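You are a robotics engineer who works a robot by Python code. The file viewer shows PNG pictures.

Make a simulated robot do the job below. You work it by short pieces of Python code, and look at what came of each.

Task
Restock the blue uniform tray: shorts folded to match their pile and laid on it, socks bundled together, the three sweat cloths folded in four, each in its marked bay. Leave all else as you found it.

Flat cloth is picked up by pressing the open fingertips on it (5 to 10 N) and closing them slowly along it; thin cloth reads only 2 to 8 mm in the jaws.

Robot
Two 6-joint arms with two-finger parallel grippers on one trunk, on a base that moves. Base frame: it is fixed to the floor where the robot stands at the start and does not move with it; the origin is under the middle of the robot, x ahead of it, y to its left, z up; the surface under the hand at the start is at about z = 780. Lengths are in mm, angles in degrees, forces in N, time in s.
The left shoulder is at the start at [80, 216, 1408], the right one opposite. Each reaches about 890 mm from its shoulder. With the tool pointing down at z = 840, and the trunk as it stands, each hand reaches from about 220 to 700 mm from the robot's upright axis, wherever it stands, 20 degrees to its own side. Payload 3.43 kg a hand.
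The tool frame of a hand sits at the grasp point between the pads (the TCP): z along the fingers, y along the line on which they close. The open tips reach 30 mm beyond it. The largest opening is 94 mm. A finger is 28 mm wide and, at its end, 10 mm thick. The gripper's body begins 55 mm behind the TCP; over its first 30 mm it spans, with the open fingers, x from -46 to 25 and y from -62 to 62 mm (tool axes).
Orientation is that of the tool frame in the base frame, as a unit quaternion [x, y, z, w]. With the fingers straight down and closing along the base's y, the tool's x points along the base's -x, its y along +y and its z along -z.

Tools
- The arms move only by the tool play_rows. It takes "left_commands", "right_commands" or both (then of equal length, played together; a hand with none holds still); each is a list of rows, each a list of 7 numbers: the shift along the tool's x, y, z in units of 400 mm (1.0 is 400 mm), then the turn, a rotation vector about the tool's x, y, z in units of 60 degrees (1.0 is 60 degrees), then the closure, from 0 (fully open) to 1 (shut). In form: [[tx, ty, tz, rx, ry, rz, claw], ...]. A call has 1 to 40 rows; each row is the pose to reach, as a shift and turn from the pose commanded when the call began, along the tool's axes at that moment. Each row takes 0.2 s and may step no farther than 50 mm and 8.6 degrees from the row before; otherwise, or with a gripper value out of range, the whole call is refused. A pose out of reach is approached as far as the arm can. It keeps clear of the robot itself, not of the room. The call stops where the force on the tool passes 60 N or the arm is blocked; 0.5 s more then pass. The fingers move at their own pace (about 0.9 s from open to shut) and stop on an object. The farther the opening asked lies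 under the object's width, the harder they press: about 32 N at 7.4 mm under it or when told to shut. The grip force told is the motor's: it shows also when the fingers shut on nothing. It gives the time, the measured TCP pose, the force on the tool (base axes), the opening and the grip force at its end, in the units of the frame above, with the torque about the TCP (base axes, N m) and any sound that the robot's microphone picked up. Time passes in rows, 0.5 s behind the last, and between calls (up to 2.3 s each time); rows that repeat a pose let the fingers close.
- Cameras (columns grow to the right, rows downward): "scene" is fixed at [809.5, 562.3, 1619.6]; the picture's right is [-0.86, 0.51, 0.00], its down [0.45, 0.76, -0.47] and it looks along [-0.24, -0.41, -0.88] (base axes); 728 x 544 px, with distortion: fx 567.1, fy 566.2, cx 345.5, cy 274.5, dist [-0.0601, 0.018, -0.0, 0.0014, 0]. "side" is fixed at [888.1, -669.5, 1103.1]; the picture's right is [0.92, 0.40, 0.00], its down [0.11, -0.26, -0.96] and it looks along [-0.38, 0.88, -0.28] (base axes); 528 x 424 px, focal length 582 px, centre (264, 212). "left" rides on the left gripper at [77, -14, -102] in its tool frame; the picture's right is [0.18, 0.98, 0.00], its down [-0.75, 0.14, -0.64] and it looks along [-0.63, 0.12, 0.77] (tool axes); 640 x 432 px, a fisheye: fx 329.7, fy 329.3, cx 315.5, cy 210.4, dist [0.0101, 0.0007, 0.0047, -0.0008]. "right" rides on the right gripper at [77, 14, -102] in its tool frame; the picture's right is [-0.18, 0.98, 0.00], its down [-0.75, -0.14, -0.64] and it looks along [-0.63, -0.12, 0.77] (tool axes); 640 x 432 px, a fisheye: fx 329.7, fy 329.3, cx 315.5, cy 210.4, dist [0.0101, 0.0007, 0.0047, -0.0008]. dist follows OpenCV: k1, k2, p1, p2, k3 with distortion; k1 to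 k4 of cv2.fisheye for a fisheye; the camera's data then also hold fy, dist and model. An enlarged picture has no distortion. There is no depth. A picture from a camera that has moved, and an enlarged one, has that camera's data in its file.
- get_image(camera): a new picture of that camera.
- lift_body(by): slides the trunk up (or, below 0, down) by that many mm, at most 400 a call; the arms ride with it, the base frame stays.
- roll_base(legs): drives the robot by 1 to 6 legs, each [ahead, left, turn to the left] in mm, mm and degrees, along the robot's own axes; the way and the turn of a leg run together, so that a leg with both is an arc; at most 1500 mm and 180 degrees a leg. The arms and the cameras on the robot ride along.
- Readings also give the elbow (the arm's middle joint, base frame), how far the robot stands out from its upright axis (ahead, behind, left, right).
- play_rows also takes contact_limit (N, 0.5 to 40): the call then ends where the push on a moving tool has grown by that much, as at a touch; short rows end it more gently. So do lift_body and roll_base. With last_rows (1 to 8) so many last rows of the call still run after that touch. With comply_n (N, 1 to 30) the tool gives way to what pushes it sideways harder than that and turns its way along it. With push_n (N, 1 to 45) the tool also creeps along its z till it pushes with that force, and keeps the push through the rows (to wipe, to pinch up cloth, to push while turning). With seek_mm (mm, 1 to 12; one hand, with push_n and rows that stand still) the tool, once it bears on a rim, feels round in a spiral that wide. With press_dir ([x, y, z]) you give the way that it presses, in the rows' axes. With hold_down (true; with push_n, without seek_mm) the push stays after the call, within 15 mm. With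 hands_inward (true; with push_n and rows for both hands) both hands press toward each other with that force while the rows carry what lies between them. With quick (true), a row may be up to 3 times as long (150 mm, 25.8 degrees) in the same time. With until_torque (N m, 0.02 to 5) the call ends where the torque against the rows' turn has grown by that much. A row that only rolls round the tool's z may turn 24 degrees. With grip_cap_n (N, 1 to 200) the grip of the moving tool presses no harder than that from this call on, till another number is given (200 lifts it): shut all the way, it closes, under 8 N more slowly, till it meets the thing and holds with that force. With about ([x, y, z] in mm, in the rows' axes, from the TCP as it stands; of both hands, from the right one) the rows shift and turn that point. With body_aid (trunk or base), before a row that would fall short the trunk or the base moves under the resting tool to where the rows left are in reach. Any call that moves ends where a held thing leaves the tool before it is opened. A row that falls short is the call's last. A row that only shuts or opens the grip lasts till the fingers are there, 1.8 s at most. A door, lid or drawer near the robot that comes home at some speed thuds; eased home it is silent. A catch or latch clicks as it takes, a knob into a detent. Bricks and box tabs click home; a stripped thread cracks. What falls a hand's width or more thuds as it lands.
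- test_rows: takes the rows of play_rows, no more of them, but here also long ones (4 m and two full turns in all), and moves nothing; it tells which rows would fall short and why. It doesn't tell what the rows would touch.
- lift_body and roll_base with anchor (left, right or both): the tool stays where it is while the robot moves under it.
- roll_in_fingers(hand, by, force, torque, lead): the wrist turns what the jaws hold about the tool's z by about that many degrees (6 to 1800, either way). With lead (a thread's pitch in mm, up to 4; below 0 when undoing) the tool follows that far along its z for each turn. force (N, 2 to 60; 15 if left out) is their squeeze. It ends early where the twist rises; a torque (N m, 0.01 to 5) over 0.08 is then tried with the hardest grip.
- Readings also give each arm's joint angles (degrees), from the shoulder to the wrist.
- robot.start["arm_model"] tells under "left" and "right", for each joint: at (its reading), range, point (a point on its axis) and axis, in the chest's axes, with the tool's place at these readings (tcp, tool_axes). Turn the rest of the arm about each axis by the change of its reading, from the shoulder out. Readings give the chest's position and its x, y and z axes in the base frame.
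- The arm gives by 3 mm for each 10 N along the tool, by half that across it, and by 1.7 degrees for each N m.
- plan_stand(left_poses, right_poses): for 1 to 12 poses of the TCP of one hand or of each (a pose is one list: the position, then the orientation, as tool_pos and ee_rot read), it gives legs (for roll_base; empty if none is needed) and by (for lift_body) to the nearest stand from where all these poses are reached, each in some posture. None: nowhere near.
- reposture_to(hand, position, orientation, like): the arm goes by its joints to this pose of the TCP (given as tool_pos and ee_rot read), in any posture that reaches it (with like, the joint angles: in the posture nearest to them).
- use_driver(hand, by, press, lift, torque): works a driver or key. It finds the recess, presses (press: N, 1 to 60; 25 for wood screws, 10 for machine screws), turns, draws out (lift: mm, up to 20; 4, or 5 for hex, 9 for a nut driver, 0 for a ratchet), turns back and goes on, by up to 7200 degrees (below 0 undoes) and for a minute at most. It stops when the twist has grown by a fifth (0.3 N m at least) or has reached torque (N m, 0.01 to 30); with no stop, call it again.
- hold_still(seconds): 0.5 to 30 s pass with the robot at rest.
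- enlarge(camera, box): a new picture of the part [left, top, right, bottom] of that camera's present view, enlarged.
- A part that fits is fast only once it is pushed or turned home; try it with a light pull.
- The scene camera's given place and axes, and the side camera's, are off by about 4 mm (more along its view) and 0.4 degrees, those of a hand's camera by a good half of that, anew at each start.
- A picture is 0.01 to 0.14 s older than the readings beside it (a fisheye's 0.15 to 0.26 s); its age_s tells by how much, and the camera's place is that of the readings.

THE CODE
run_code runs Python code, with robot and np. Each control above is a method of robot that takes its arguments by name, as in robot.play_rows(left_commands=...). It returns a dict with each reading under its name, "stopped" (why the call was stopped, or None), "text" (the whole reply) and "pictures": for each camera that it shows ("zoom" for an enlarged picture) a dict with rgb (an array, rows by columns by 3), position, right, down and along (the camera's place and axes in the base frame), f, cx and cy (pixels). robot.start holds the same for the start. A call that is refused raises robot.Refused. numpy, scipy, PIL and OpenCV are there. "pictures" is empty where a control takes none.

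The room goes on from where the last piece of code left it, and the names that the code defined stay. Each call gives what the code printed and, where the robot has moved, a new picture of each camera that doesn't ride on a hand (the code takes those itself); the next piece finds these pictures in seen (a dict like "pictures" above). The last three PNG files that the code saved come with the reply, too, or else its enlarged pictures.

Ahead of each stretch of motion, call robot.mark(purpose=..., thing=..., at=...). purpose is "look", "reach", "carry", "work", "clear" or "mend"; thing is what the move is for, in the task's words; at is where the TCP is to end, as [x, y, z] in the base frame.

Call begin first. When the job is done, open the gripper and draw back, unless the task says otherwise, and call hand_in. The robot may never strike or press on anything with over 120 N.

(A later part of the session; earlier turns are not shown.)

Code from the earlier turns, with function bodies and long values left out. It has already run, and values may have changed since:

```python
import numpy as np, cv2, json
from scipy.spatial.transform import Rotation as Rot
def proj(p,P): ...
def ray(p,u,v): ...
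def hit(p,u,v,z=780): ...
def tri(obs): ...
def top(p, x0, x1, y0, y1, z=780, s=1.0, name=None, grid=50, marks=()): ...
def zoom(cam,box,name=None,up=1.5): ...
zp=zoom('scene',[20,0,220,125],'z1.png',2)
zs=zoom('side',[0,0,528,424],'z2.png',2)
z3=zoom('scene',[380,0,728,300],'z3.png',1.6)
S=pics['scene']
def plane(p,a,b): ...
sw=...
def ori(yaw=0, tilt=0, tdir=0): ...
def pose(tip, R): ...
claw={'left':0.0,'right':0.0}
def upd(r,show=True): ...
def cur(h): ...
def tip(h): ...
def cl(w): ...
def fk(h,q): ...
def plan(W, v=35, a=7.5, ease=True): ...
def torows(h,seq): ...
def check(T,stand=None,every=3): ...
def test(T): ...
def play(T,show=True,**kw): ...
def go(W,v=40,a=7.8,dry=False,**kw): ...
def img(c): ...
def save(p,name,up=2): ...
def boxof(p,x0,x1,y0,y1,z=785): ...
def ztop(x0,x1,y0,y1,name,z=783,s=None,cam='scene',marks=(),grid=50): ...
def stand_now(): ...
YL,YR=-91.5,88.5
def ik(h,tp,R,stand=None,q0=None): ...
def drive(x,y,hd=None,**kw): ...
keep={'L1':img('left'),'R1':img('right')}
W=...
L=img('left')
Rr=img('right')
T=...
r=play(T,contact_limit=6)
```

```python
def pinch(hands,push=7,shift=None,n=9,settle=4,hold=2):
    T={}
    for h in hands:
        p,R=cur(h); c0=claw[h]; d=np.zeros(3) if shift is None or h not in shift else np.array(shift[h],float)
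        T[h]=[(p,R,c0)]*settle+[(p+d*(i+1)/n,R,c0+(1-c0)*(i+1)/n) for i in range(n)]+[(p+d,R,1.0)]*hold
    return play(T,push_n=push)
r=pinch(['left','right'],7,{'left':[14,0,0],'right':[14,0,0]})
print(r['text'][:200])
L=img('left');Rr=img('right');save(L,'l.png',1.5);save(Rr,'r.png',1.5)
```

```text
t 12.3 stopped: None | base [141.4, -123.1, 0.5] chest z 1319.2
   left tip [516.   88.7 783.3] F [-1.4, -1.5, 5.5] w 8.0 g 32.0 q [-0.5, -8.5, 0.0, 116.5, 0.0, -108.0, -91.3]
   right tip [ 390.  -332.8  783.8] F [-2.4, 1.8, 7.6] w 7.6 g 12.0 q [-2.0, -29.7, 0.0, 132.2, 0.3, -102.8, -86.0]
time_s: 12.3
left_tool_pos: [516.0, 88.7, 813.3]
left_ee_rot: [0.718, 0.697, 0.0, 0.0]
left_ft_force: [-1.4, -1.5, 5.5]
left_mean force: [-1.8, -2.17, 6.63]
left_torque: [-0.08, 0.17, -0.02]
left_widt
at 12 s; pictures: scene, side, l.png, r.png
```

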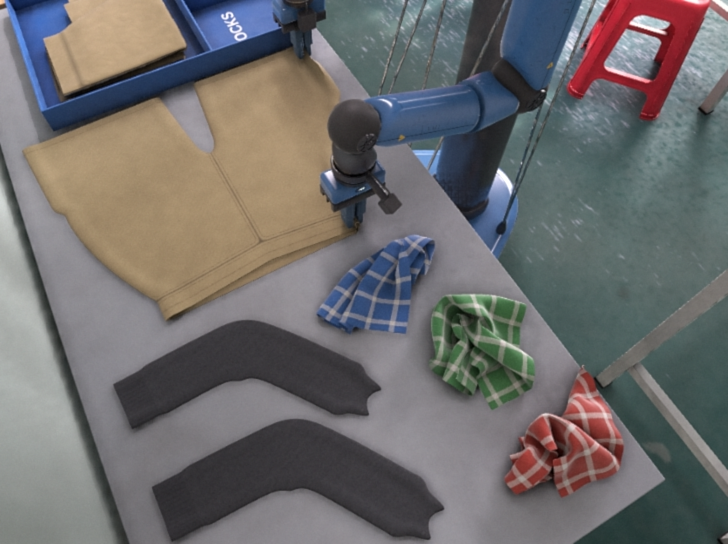

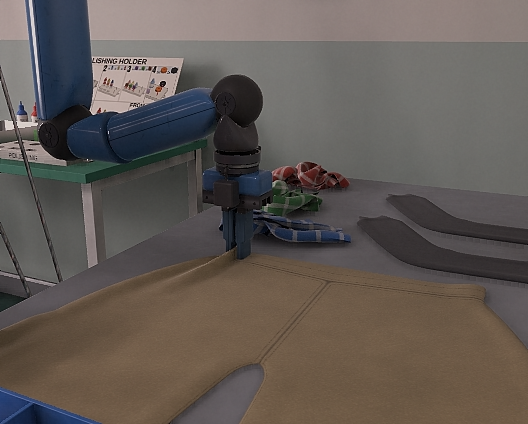

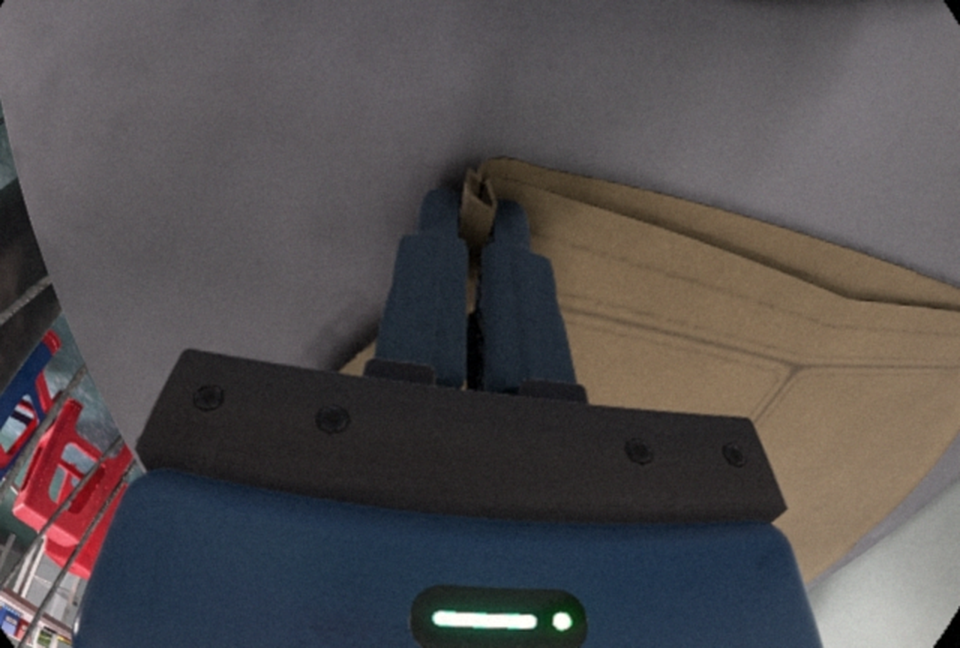

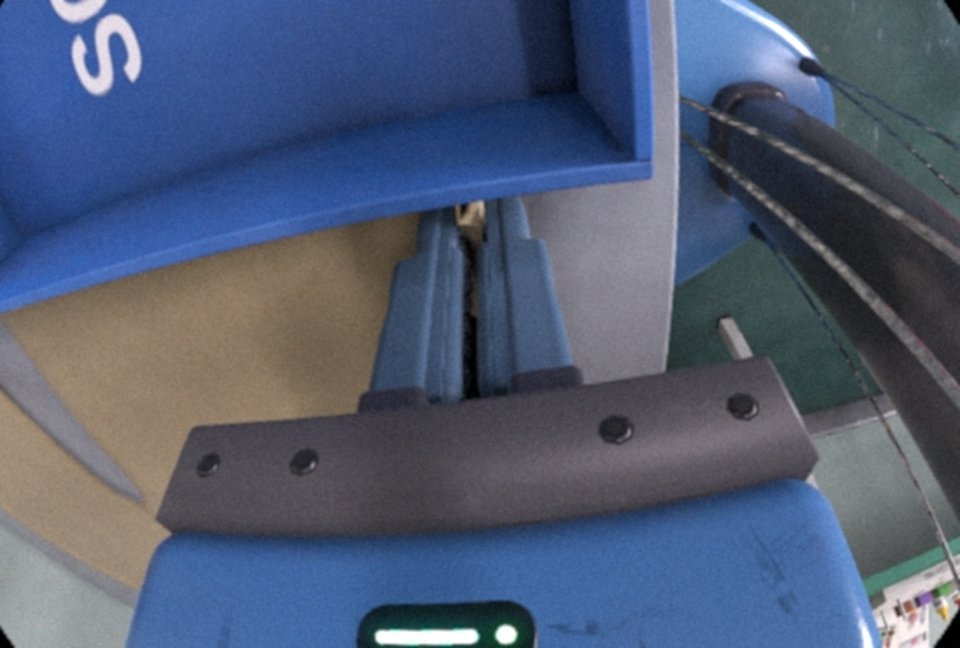

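```python
S2=seen['scene']
print('far waist',hit(S2,167,319,785),'far hem',hit(S2,24,151,790),'seam',hit(S2,261,241,785),hit(S2,212,153,784))
fl=[([535,89,830],2),([590,88,875],10),([675,86,905],20),([755,83,880],20),([800,81,835],18)]
fr=[([425,-329,835],2),([540,-324,910],16),([680,-326,965],32),([820,-334,925],32),([900,-342,855],32)]
T=plan({'left':[(p,ori(YL,t),None) for p,t in fl],'right':[(p,ori(YR,t),None) for p,t in fr]},v=30); check(T,every=2)
```

```text
far waist [872.   99.6 785. ] far hem [ 981.7 -371.   790. ] seam [674.7  44.3 785. ] [ 667.9 -181.4  784. ]
  short left 4 3.0 [  -0.5   -1.7    0.   122.8   -0.  -115.   -91.2]
left 22 rows; qmin [  -1.2   -7.6    0.    79.2   -0.3 -115.   -91.3] qmax [ -0.4  26.1   0.  122.8  -0.  -87.3 -90.5]
  short right 4 4.5 [  -3.7  -15.5    0.   139.3   -0.7 -115.   -85. ]
right 22 rows; qmin [  -3.7  -28.3    0.    64.3   -1.5 -115.   -88.6] qmax [  0.3  34.5   0.  139.3   0.3 -66.9 -85. ]
at 12 s; pictures: none, as the robot has not moved
```

```python
fl=[([535,89,825],3),([590,88,872],13),([670,86,900],21),([750,83,878],20),([792,81,832],18)]
fr=[([425,-329,832],3),([540,-324,903],19),([675,-326,962],33),([815,-332,925],32),([892,-338,855],32)]
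T=plan({'left':[(p,ori(YL,t),None) for p,t in fl],'right':[(p,ori(YR,t),None) for p,t in fr]},v=30); check(T,every=2)
robot.mark(purpose='work',thing='shorts (fold leg on leg)',at=[925,-340,825])
play(T)
L=img('left');Rr=img('right');save(L,'l.png',1.2);save(Rr,'r.png',1.2)
ztop(560,1050,-450,180,'a.png',z=785,s=1.8)
```

```text
left 21 rows; qmin [  -1.3   -7.7    0.    81.    -0.3 -113.1  -91.3] qmax [ -0.5  24.7   0.  124.1  -0.  -87.6 -90.5]
right 21 rows; qmin [  -3.9  -28.4    0.    67.    -1.6 -111.9  -88.2] qmax [ -0.1  33.    0.  139.7   0.2 -68.  -84.9]
t 16.9 stopped: None | base [141.4, -123.1, 0.5] chest z 1319.2
   left tip [793.8  82.5 829.4] F [1.4, -0.1, 1.1] w 5.6 g 24.0 q [-1.1, 24.8, 0.0, 80.4, -0.2, -87.5, -90.5]
   right tip [ 892.7 -336.9  853.9] F [-3.5, -0.8, 1.0] w 5.2 g 4.5 q [-0.2, 32.5, 0.0, 67.5, -0.3, -67.8, -88.4]
at 17 s; pictures: scene, side, l.png, r.png, a.png
```

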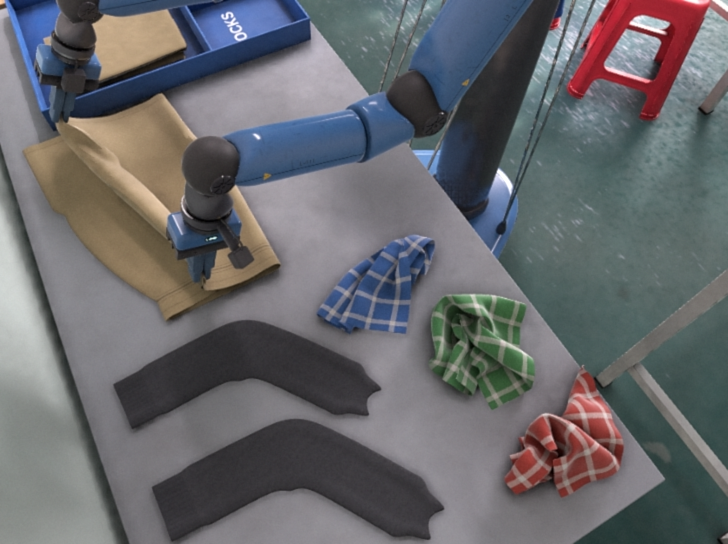

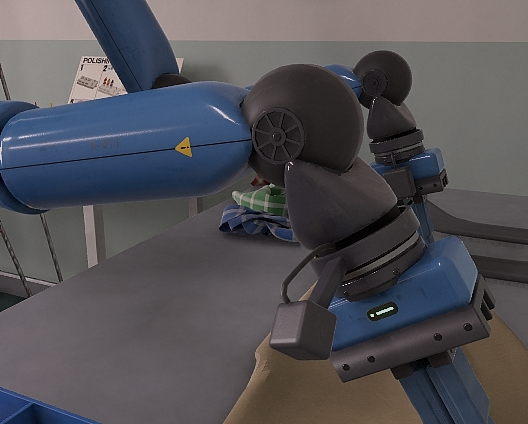

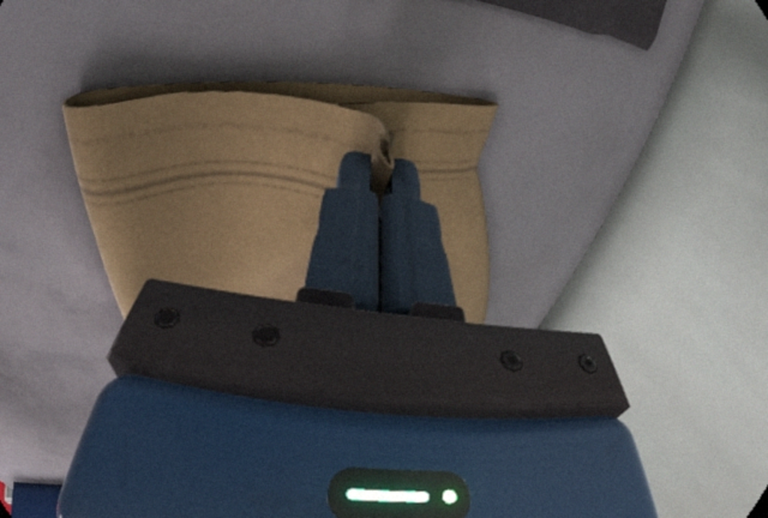

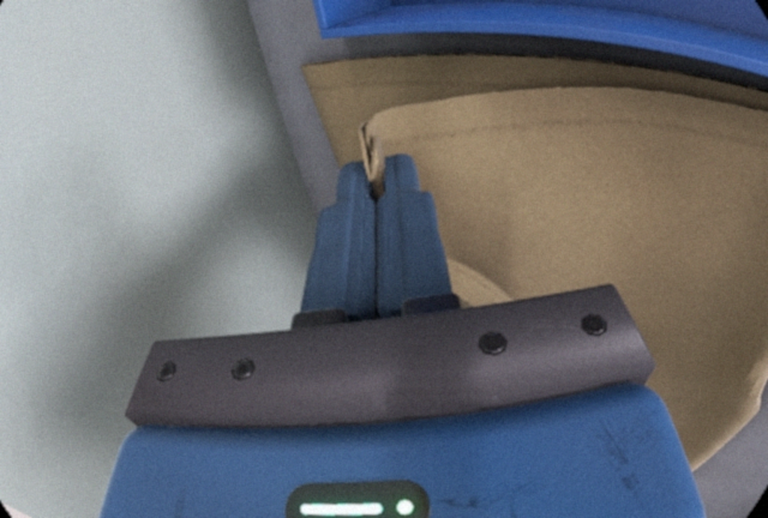

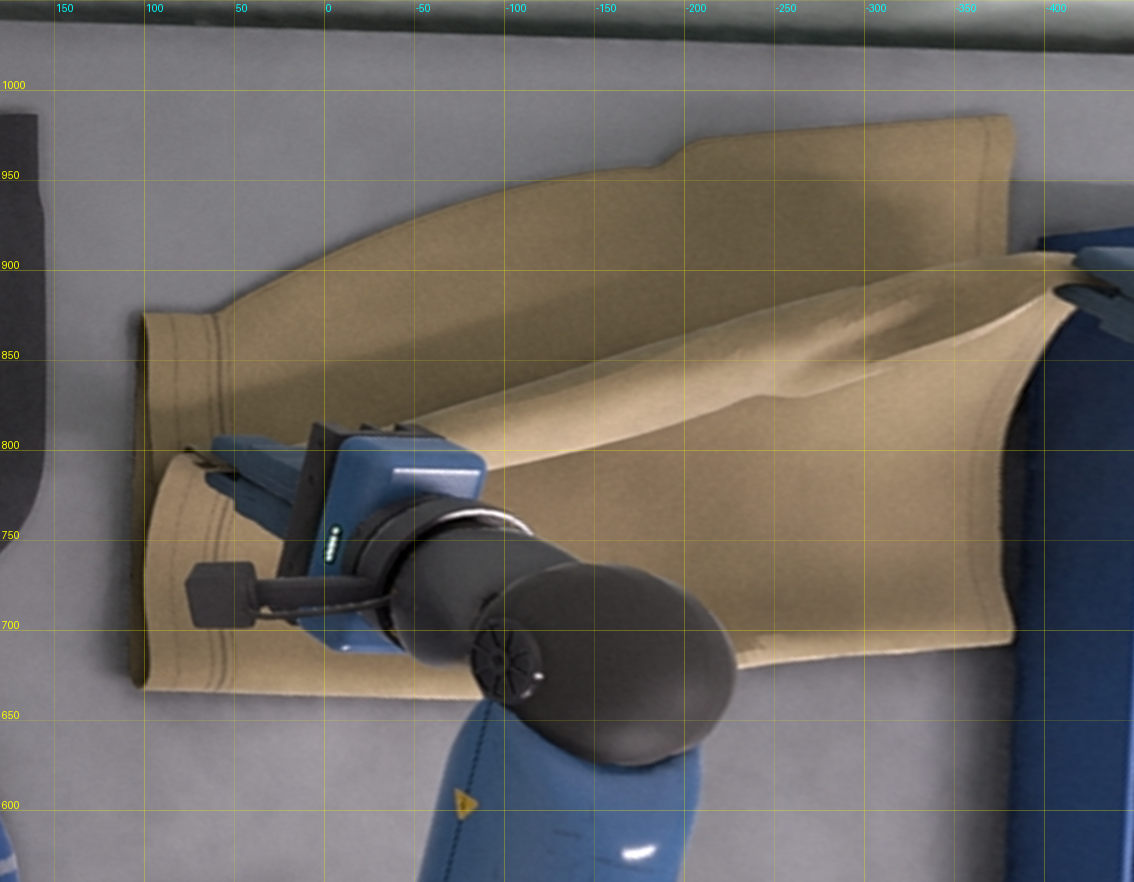

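```python
W={'left':[([826,83,800],ori(YL,8),None)],'right':[([938,-342,806],ori(YR,30),None)]}
T=plan(W,v=22); check(T,every=2); play(T,show=False)
W={'left':[([830,83,801],None,30),([862,83,812],ori(YL,14),45),([872,83,850],ori(YL,18),50)],
   'right':[([941,-342,807],None,30),([972,-342,822],ori(YR,37),45),([975,-340,865],ori(YR,38),50)]}
T=plan(W,v=22); check(T,every=2)
robot.mark(purpose='clear',thing='shorts',at=[960,-340,890])
play(T)
L=img('left');Rr=img('right');save(L,'l.png',1.2);save(Rr,'r.png',1.2)
_=ztop(560,1050,-450,180,'a.png',z=785,s=1.8)
```

```text
left 5 rows; qmin [ -1.   26.4   0.   53.6  -0.1 -87.4 -90.7] qmax [ -0.9  38.4   0.   77.4  -0.1 -84.  -90.6]
right 5 rows; qmin [ -0.2  33.8   0.   31.7  -0.2 -66.  -88.7] qmax [  0.3  47.8   0.   64.2   0.1 -49.6 -88.4]
left 6 rows; qmin [ -1.   38.    0.   49.7  -0.3 -83.9 -90.8] qmax [ -0.9  41.    0.   58.8  -0.2 -78.2 -90.5]
right 6 rows; qmin [  0.1  47.8   0.   17.7  -0.1 -49.2 -88.7] qmax [  0.3  54.6   0.   39.2   0.1 -36.7 -88.4]
t 25.3 stopped: None | base [141.4, -123.1, 0.5] chest z 1319.2
   left tip [872.   83.1 848.8] F [-1.2, 0.8, -0.5] w 50.4 g 0.1 q [-0.9, 39.7, 0.0, 58.5, -0.3, -80.5, -90.9]
   right tip [ 974.9 -340.6  864.9] F [-2.9, -1.8, -0.7] w 51.0 g 0.0 q [0.1, 47.5, 0.0, 39.8, -0.3, -49.3, -88.4]
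at 25 s; pictures: scene, side, l.png, r.png, a.png
```

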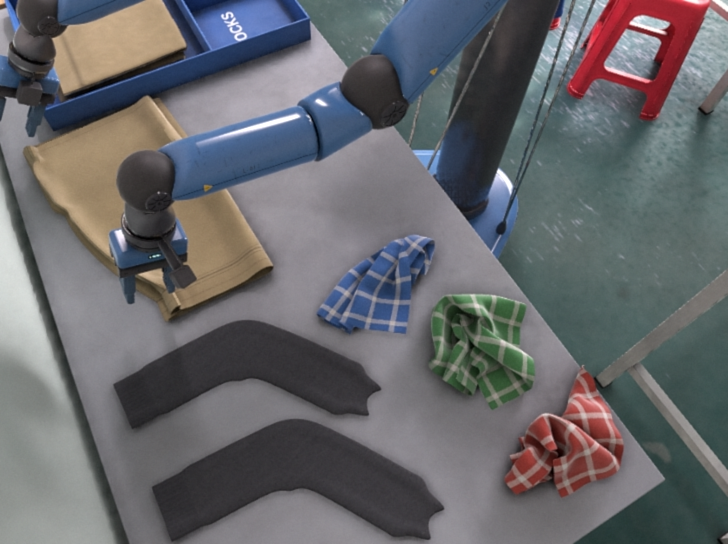

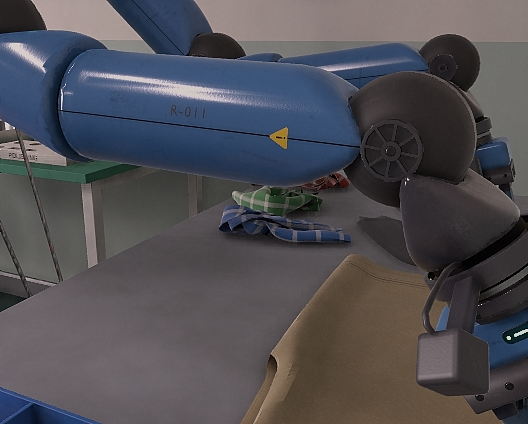

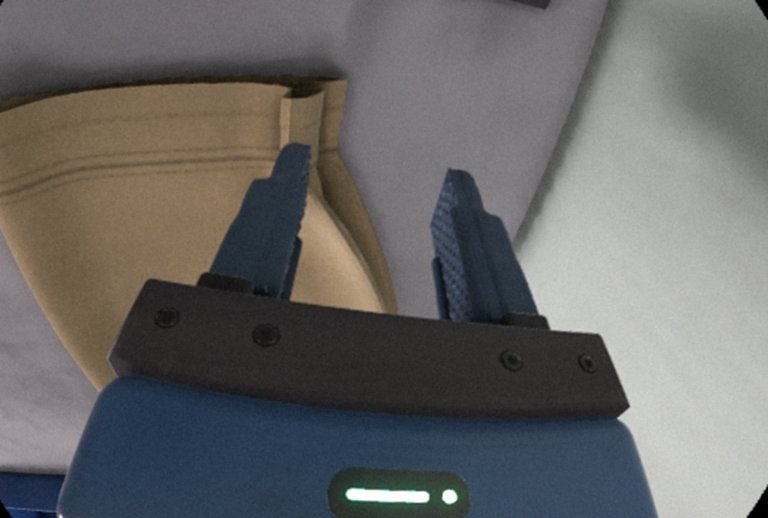

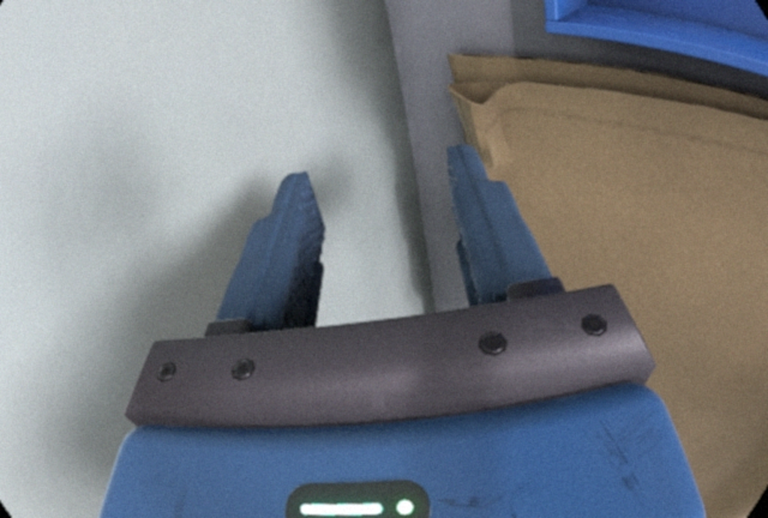

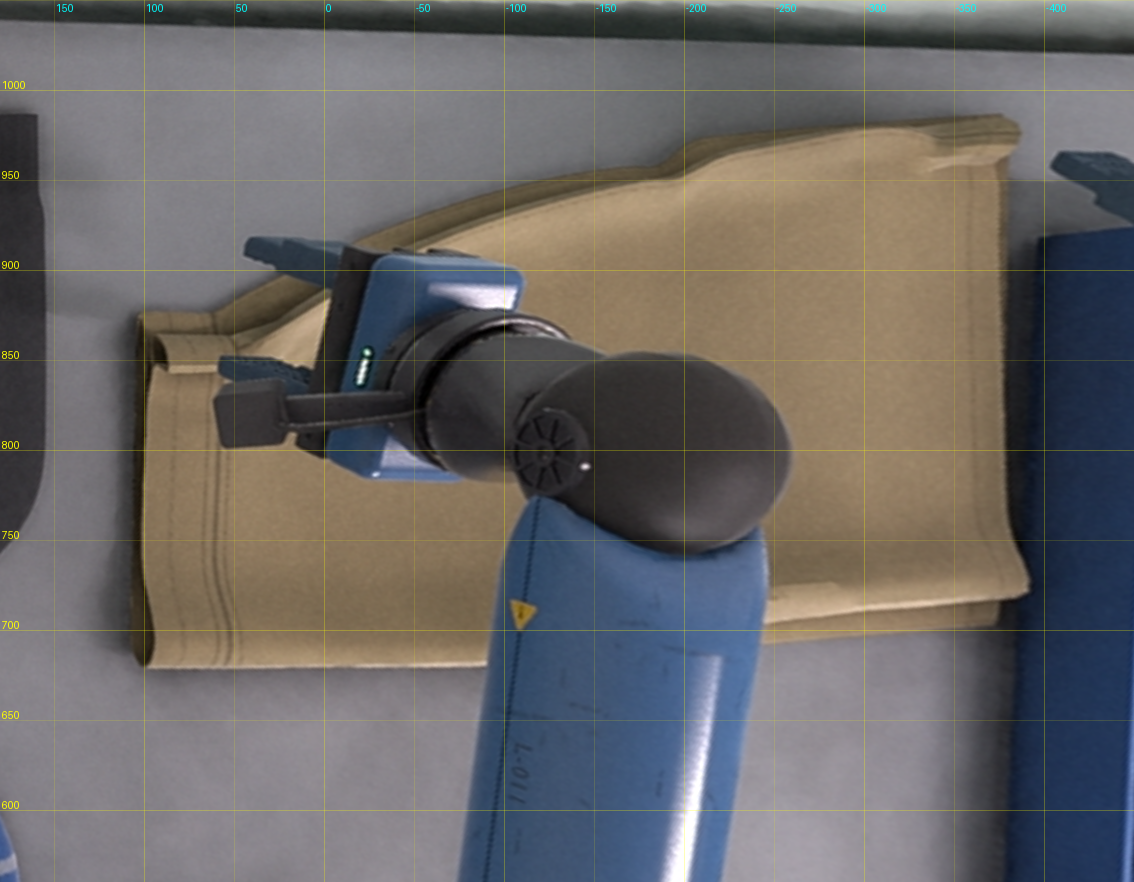

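```python
# wires by mirror symmetry (start picture)
for (i,j) in [(0,2),(1,3),(0,3),(1,2)]:
    n1,d1=plane(z3,*sw[i]); n2,d2=plane(z3,*sw[j]); n1=n1*np.array([1,-1,1])
    print(i,j,[np.linalg.solve(np.array([n1,n2,[0,0,1]]),[d1,d2,z]).round()[:2].tolist() for z in (300,760,1400)])
def segd(a,b,c,d):
    t=np.linspace(0,1,40)[:,None]; A=a+(b-a)*t; B=c+(d-c)*t
    return np.linalg.norm(A[:,None]-B[None],axis=2).min()
def clearance(tl,Rl,tr,Rr_,stand,ql=None,qr=None):
    ql,el,pl=ik('left',tl,Rl,stand,ql); qr,er,pr=ik('right',tr,Rr_,stand,qr)
    tl=np.array(tl,float);tr=np.array(tr,float)
    def segs(p,t,R): 
        cam=t+R.apply([77,0,-132]); return [(p[2],p[4]),(p[4],t-R.apply([0,0,90])),(cam,cam)]
    D=np.array([[segd(*a,*b) for b in segs(pr,tr,Rr_)] for a in segs(pl,tl,Rl)])
    return ql,el,qr,er,D
for stand in [(130,-300,20,1200),(125,-313,30,1230),(120,-340,30,1200),(110,-360,40,1200)]:
    ql,el,qr,er,D=clearance([712,-171,786],ori(0,16),[916,-171,786],ori(0,14),stand)
    print(stand,ql,round(el),qr,round(er),D.round().tolist())
```

```text
0 2 [[222.0, 105.0], [163.0, 71.0], [80.0, 23.0]]
1 3 [[221.0, 110.0], [92.0, 103.0], [-87.0, 94.0]]
0 3 [[218.0, 108.0], [109.0, 111.0], [-43.0, 116.0]]
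1 2 [[225.0, 108.0], [152.0, 63.0], [50.0, 1.0]]
(130, -300, 20, 1200) [-31.   31.8   0.   83.2  -3.1 -99.2  10.1] 0 [ -7.7  63.7   0.   22.4  -6.7 -73.7  28.9] 0 [[105.0, 212.0, 200.0], [105.0, 201.0, 124.0], [202.0, 279.0, 208.0]]
(125, -313, 30, 1230) [-38.6  37.7   0.   67.2  -2.4 -89.1   8.3] 0 [  2.6  52.1   0.   40.3  -6.5 -80.1  27.8] 0 [[99.0, 212.0, 200.0], [99.0, 201.0, 124.0], [182.0, 279.0, 208.0]]
(120, -340, 30, 1200) [-35.8  39.    0.   70.3  -1.6 -93.4   5.5] 0 [  0.7  57.7   0.   34.6  -6.9 -80.1  29.8] 0 [[105.0, 212.0, 200.0], [105.0, 201.0, 124.0], [188.0, 279.0, 208.0]]
(110, -360, 40, 1200) [-42.5  48.6   0.   52.2  -0.7 -84.9   2.5] 0 [ 11.1  51.9   0.   46.3  -6.7 -85.9  28.6] 0 [[102.0, 212.0, 200.0], [101.0, 201.0, 124.0], [170.0, 279.0, 208.0]]
at 25 s; pictures: none, as the robot has not moved
```

```python
robot.mark(purpose='reach',thing='shorts (crotch line)',at=[712,-171,815])
r=drive(120,-322,27)
print(stand_now())
W={'left':[([690,20,915],ori(-30,16),58),([712,-171,938],ori(0,16),64)],'right':[([930,-155,915],ori(50,24),58),([916,-171,938],ori(0,16),64)]}
T=plan(W); check(T)
for i in range(0,len(T['left']),3):
    a,b=T['left'][i],T['right'][i]
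    print(i,clearance(a[0]+a[1].apply([0,0,30]),a[1],b[0]+b[1].apply([0,0,30]),b[1],None)[4].min().round())
Rr=img('right');save(Rr,'r.png',1.2)
```

```text
t 27.2 stopped: None | base [118.7, -320.6, 27.1] chest z 1319.2
   left tip [677.7 197.  847.7] F [0.9, -0.1, 0.0] w 50.4 g 0.0 q [-0.9, 39.7, 0.0, 58.5, -0.3, -80.4, -90.9]
   right tip [ 961.2 -134.4  864.4] F [-0.3, -2.8, 1.3] w 51.0 g 0.1 q [0.1, 47.5, 0.0, 39.8, -0.3, -49.2, -88.4]
(120.7, -318.8, np.float64(27.077522121676118), 1319.2)
left 17 rows; qmin [ -35.3   35.     0.    59.7   -2.3 -100.7  -88.7] qmax [ -1.4  39.4   0.   80.9   3.6 -81.8   7.6]
right 17 rows; qmin [ -3.3  47.5   0.   40.7 -12.2 -86.1 -83.6] qmax [ -0.3  55.4   0.   44.9  -2.2 -51.   28. ]
0 414.0
3 358.0
6 302.0
9 240.0
12 174.0
15 103.0
at 27 s; pictures: scene, side, r.png
```

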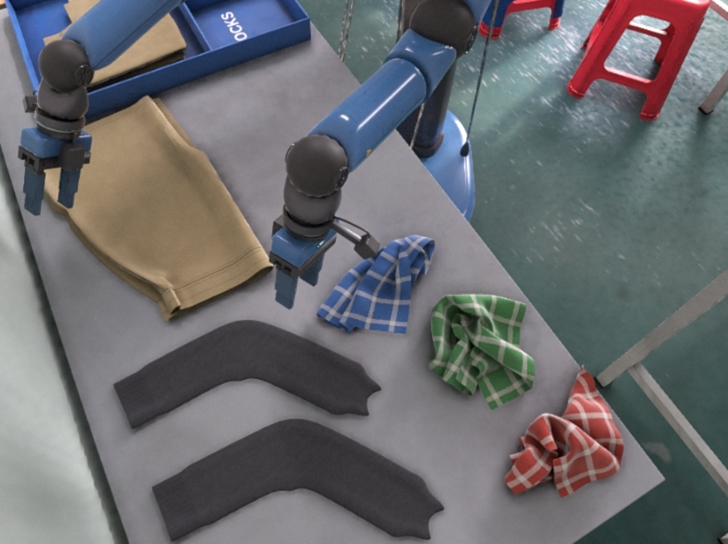

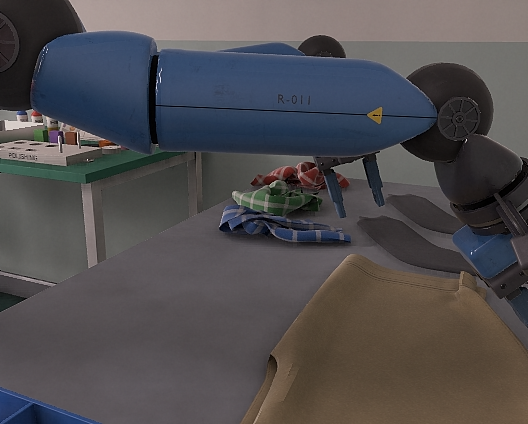

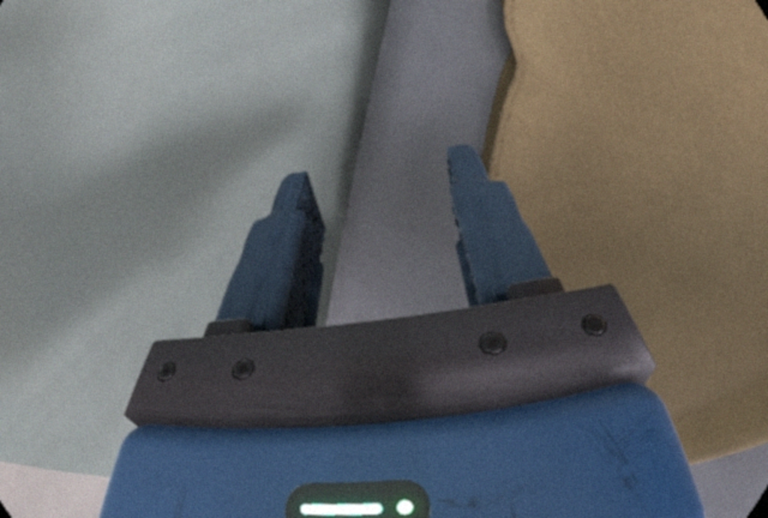

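```python
W={'left':[([695,20,915],ori(-30,16),58),([721,-171,938],ori(0,17),66)],'right':[([935,-155,915],ori(50,24),58),([922,-171,938],ori(0,17),66)]}
T=plan(W); check(T)
print(clearance([721,-171,938],ori(0,17),[922,-171,938],ori(0,17),None))
play(T)
upd(robot.lift_body(by=-118))
L=img('left');Rr=img('right');save(L,'l.png',1.2);save(Rr,'r.png',1.2)
```

```text
left 17 rows; qmin [-35.3  35.7   0.   59.6  -2.4 -99.3 -88.7] qmax [ -1.4  39.8   0.   79.5   3.3 -81.7   7.5]
right 17 rows; qmin [ -3.1  47.6   0.   40.4 -12.2 -84.5 -83.6] qmax [ -0.3  56.1   0.   43.6  -2.2 -50.9  28. ]
(array([-35.3,  39.8,   0. ,  74.8,  -2.4, -97.7,   7.5]), 1.5063393624899476e-07, array([ -1.2,  55.9,   0. ,  43.6,  -8. , -84.5,  28. ]), 2.795114734083564e-10, array([[ 95.8, 201. , 198.6],
       [ 93.1, 192.2, 116.4],
       [159.9, 269.2, 201. ]]))
t 31.8 stopped: None | base [118.5, -320.9, 27.0] chest z 1319.2
   left tip [ 720.5 -172.   938. ] F [0.4, 1.1, 0.6] w 65.6 g 0.0 q [-35.2, 39.7, 0.0, 75.0, -2.5, -97.8, 7.0]
   right tip [ 921.4 -173.1  938.6] F [-0.3, -1.8, -0.1] w 66.0 g 0.0 q [-1.2, 55.6, 0.0, 44.4, -7.9, -84.7, 28.0]
t 33.9 stopped: None | base [118.6, -320.9, 27.0] chest z 1201.4
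   left tip [ 720.2 -172.4  821. ] F [0.3, -0.6, 1.1] w 65.6 g 0.1 q [-35.2, 39.6, 0.0, 75.2, -2.5, -97.9, 7.1]
   right tip [ 921.5 -172.2  822.1] F [-0.4, -0.5, 0.4] w 66.0 g 0.1 q [-1.3, 55.7, 0.0, 44.3, -7.9, -84.7, 28.0]
at 34 s; pictures: scene, side, l.png, r.png
```

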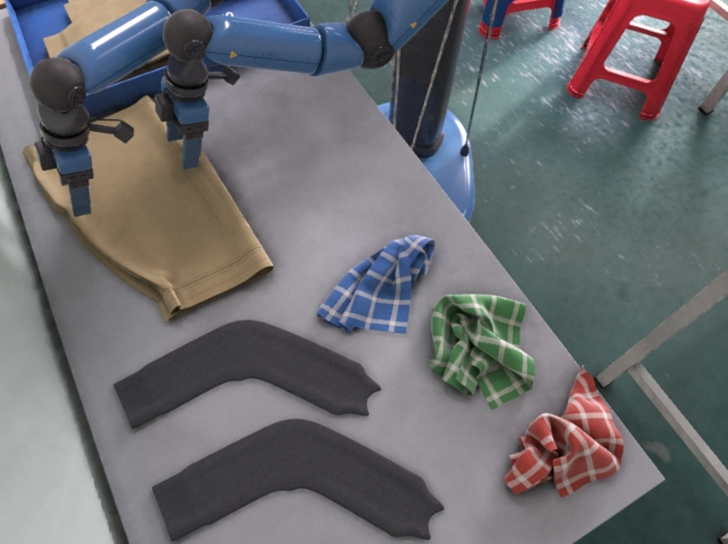

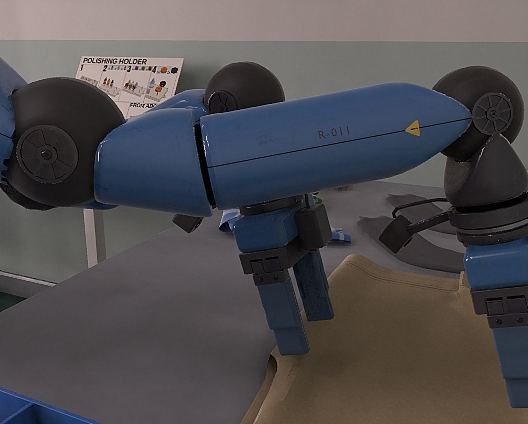

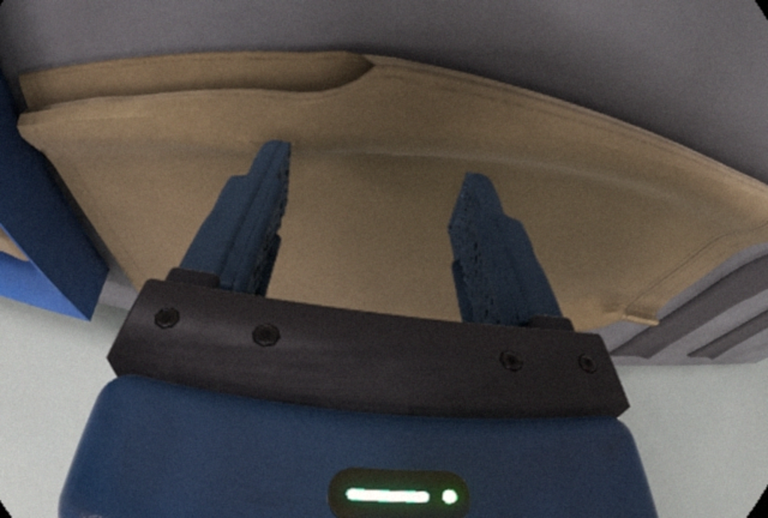

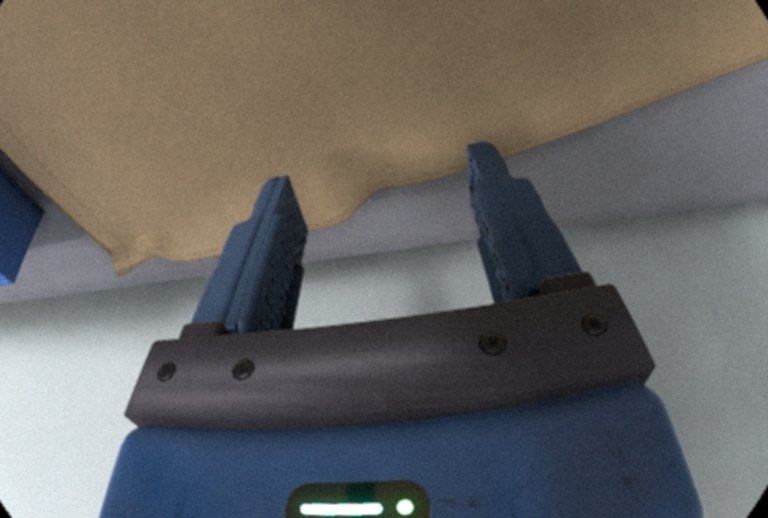

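```python
T=plan({'left':[([721,-172,792],ori(0,17),None)],'right':[([922,-172,792],ori(0,17),None)]},v=14); check(T)
play(T)
r=pinch(['left','right'],9,None,n=11,settle=5,hold=3)
L=img('left');Rr=img('right');save(L,'l.png',1.2);save(Rr,'r.png',1.2)
_=ztop(620,1020,-420,140,'a.png',z=787,s=1.6)
```

```text
left 4 rows; qmin [-35.1  38.4   0.   71.9  -2.5 -97.    7.2] qmax [-35.1  39.4   0.   74.6  -2.4 -93.5   7.6]
right 4 rows; qmin [ -1.4  55.9   0.   37.6  -8.1 -83.7  28.2] qmax [ -1.3  56.3   0.   42.9  -7.9 -79.   28.9]
t 35.1 stopped: None | base [118.5, -320.9, 27.0] chest z 1201.4
   left tip [ 720.9 -172.   791.8] F [0.2, 0.5, 1.6] w 65.6 g 0.2 q [-35.0, 38.5, 0.0, 71.9, -2.2, -93.7, 7.8]
   right tip [ 921.9 -173.1  791.3] F [0.0, -0.5, 2.0] w 66.0 g 0.1 q [-1.3, 56.3, 0.0, 37.7, -8.2, -79.3, 28.8]
t 41.5 stopped: None | base [118.5, -320.9, 27.0] chest z 1201.4
   left tip [ 724.3 -173.4  787.8] F [-0.7, -0.4, 9.9] w 7.6 g 28.0 q [-35.1, 38.9, 0.0, 70.1, -2.3, -91.9, 7.9]
   right tip [ 922.7 -171.6  789.4] F [-1.8, 0.4, 7.8] w 7.6 g 29.8 q [-1.3, 56.7, 0.0, 36.1, -8.1, -77.6, 29.0]
at 42 s; pictures: scene, side, l.png, r.png, a.png
```

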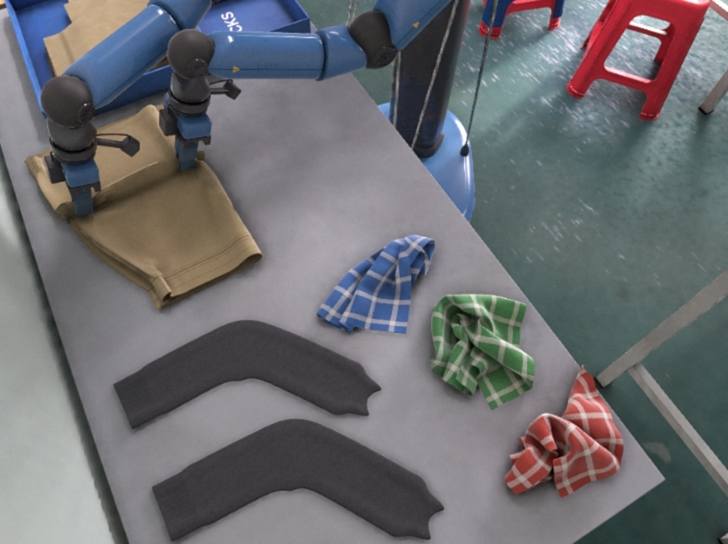

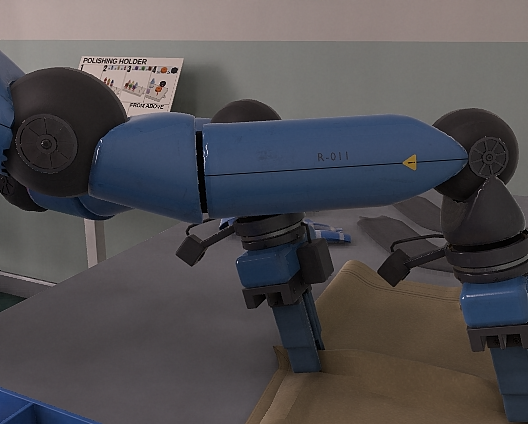

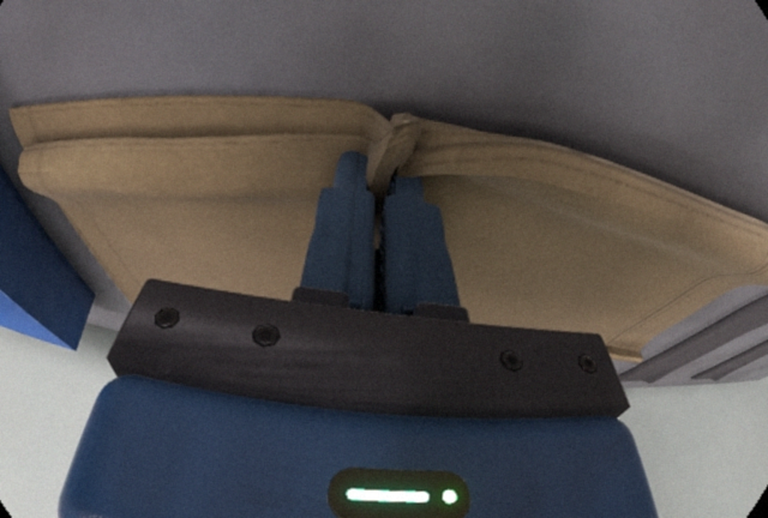

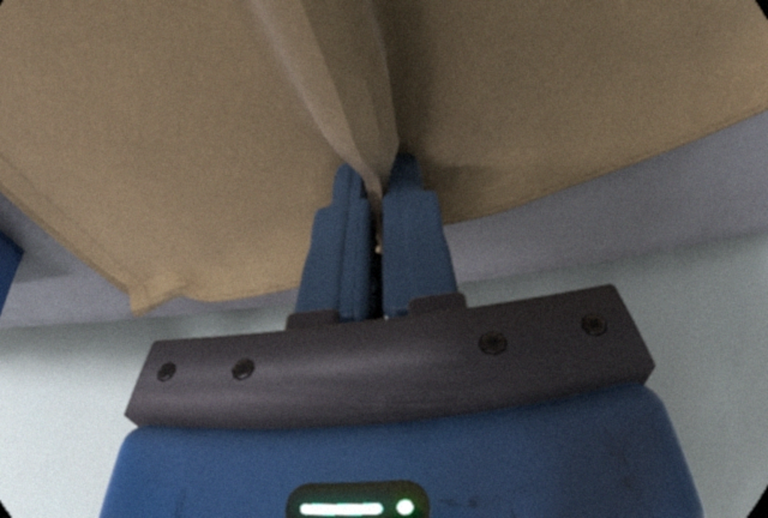

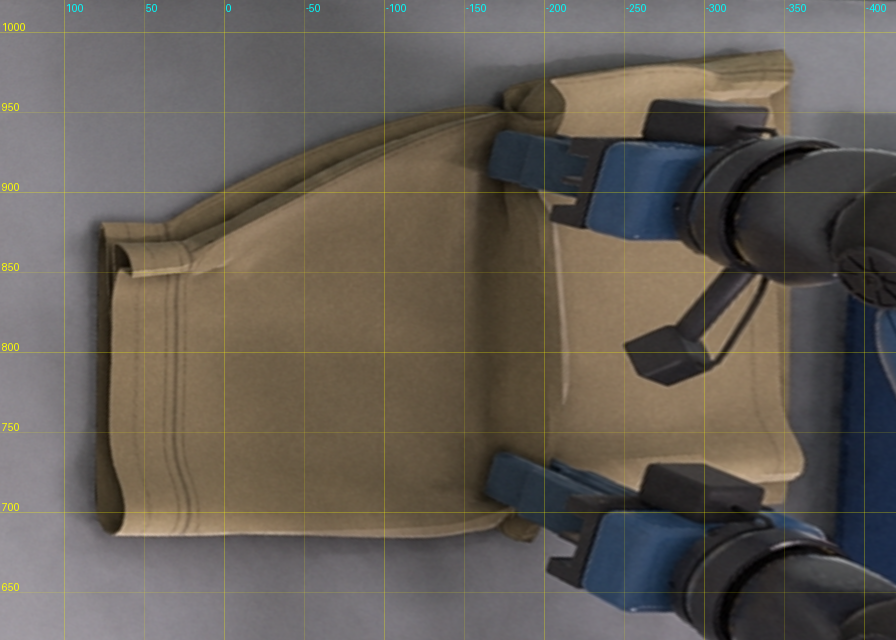

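```python
robot.mark(purpose='carry',thing='shorts',at=[630,-470,845])
T=plan({'left':[([716,-172,835],None,None)],'right':[([917,-172,835],None,None)]},v=20); check(T)
play(T,show=False)
upd(robot.lift_body(by=295))
for y in(-580,-700):
    r=robot.plan_stand(left_poses=[pose([870,y+200,800],ori(0,5))],right_poses=[pose([870,y-200,800],ori(0,5))]); print(y,r['text'])
L=img('left');Rr=img('right');save(L,'l.png',1.2);save(Rr,'r.png',1.2)
```

```text
left 4 rows; qmin [-35.1  39.1   0.   71.4  -2.3 -99.8   7.5] qmax [-35.1  40.    0.   77.1  -2.3 -93.3   7.8]
right 4 rows; qmin [ -1.5  55.6   0.   38.   -8.  -87.   27.8] qmax [ -1.3  56.6   0.   46.7  -7.9 -79.3  28.8]
t 46.9 stopped: None | base [118.5, -320.9, 27.0] chest z 1495.9
   left tip [ 717.4 -170.6 1121.3] F [1.7, 1.6, -1.5] w 7.2 g 26.6 q [-35.0, 39.5, 0.0, 76.7, -2.3, -99.4, 7.6]
   right tip [ 919.  -172.3 1122.5] F [-1.7, -1.1, -0.4] w 7.2 g 27.7 q [-1.5, 55.4, 0.0, 46.1, -8.0, -86.7, 28.0]
-580 legs: None
by: None
-700 legs: None
by: None
at 49 s; pictures: scene, side, l.png, r.png
```

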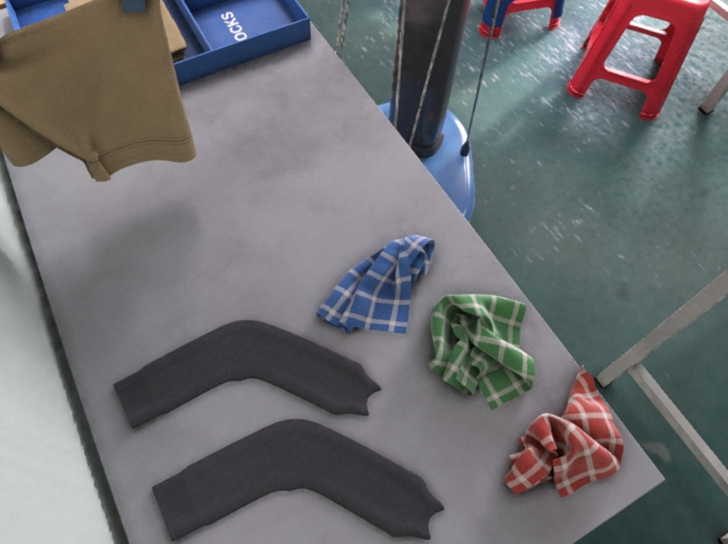

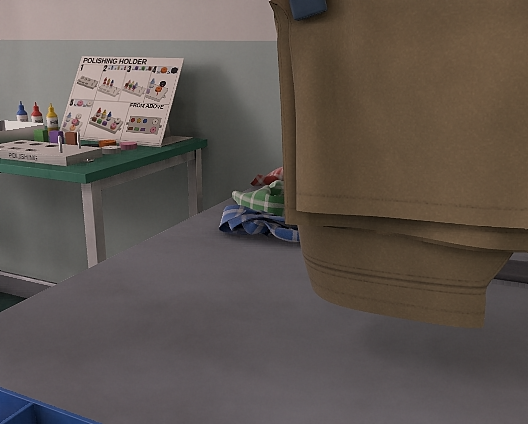

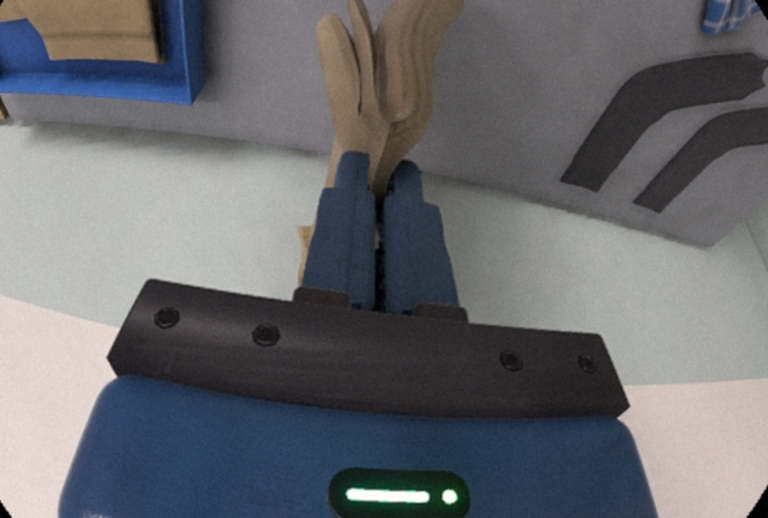

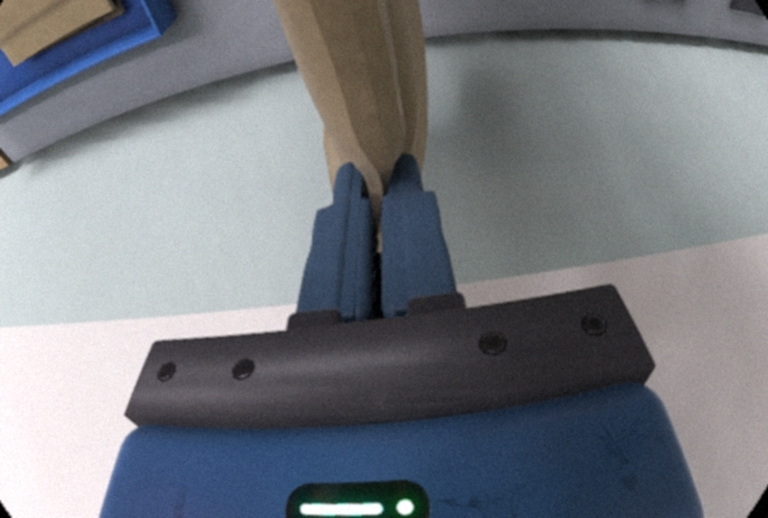

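```python
print('table end',hit(Rr,12/1.2,163/1.2,781),hit(L,6/1.2,117/1.2,781))
def standof(r):
    if r['legs'] is None: return None
    x,y,h,_=stand_now()
    for a,l,t in r['legs']:
        d=Rot.from_euler('z',h,degrees=True).apply([a,l,0]); x+=d[0];y+=d[1];h+=t
    return np.array([x,y,h,r['by']])
for y in(-500,-600,-700,-800):
  for x in (760,820):
    r=robot.plan_stand(left_poses=[pose([x,y+200,800],ori(0,0))],right_poses=[pose([x,y-200,800],ori(0,0))]); print(x,y,standof(r))
pl=zoom('left',[0,0,200,135],'a.png',1.2)
print('tray far-left rim',tri([(L,192/1.2,103/1.2),(zp,172/2,887/2)]))
print('pile waist corner L',tri([(L,157/1.2,61/1.2),(zp,335/2,768/2)]))
print('pile waist corner R',tri([(L,49/1.2,58/1.2),(zp,178/2,367/2),(Rr,17/1.2,64/1.2)]))
print('waistband bottom',tri([(seen['scene'],196,156),(seen['side'],316,292)]),tri([(seen['scene'],109,179),(seen['side'],484,327)]))
```

```text
table end [1011.2 -848.2  781. ] [1001.2 -850.8  781. ]
760 -500 [ 189.3 -454.4   12.  -200. ]
820 -500 None
760 -600 [ 189.3 -454.4   -3.  -200. ]
820 -600 [ 189.3 -454.4   -3.  -300. ]
760 -700 [ 189.3 -454.4   -3.  -200. ]
820 -700 None
760 -800 None
820 -800 None
tray far-left rim (array([ 914.7, -394. ,  838.5]), [3.8774386878237594, 3.8774386878237608])
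pile waist corner L (array([ 866.5, -447.4,  814.2]), [2.504242665154174, 2.5042426651543175])
pile waist corner R (array([ 860.3, -635.1,  811.7]), [2.1486135329213245, 4.501170412898078, 5.472234265839906])
waistband bottom (array([ 709.3, -128.8,  850.8]), [3.1914720191269894, 3.1914720191270156]) (array([ 868. , -155.8,  856.4]), [12.364153705582213, 12.364153705582364])
at 49 s; pictures: scene, side, a.png
```

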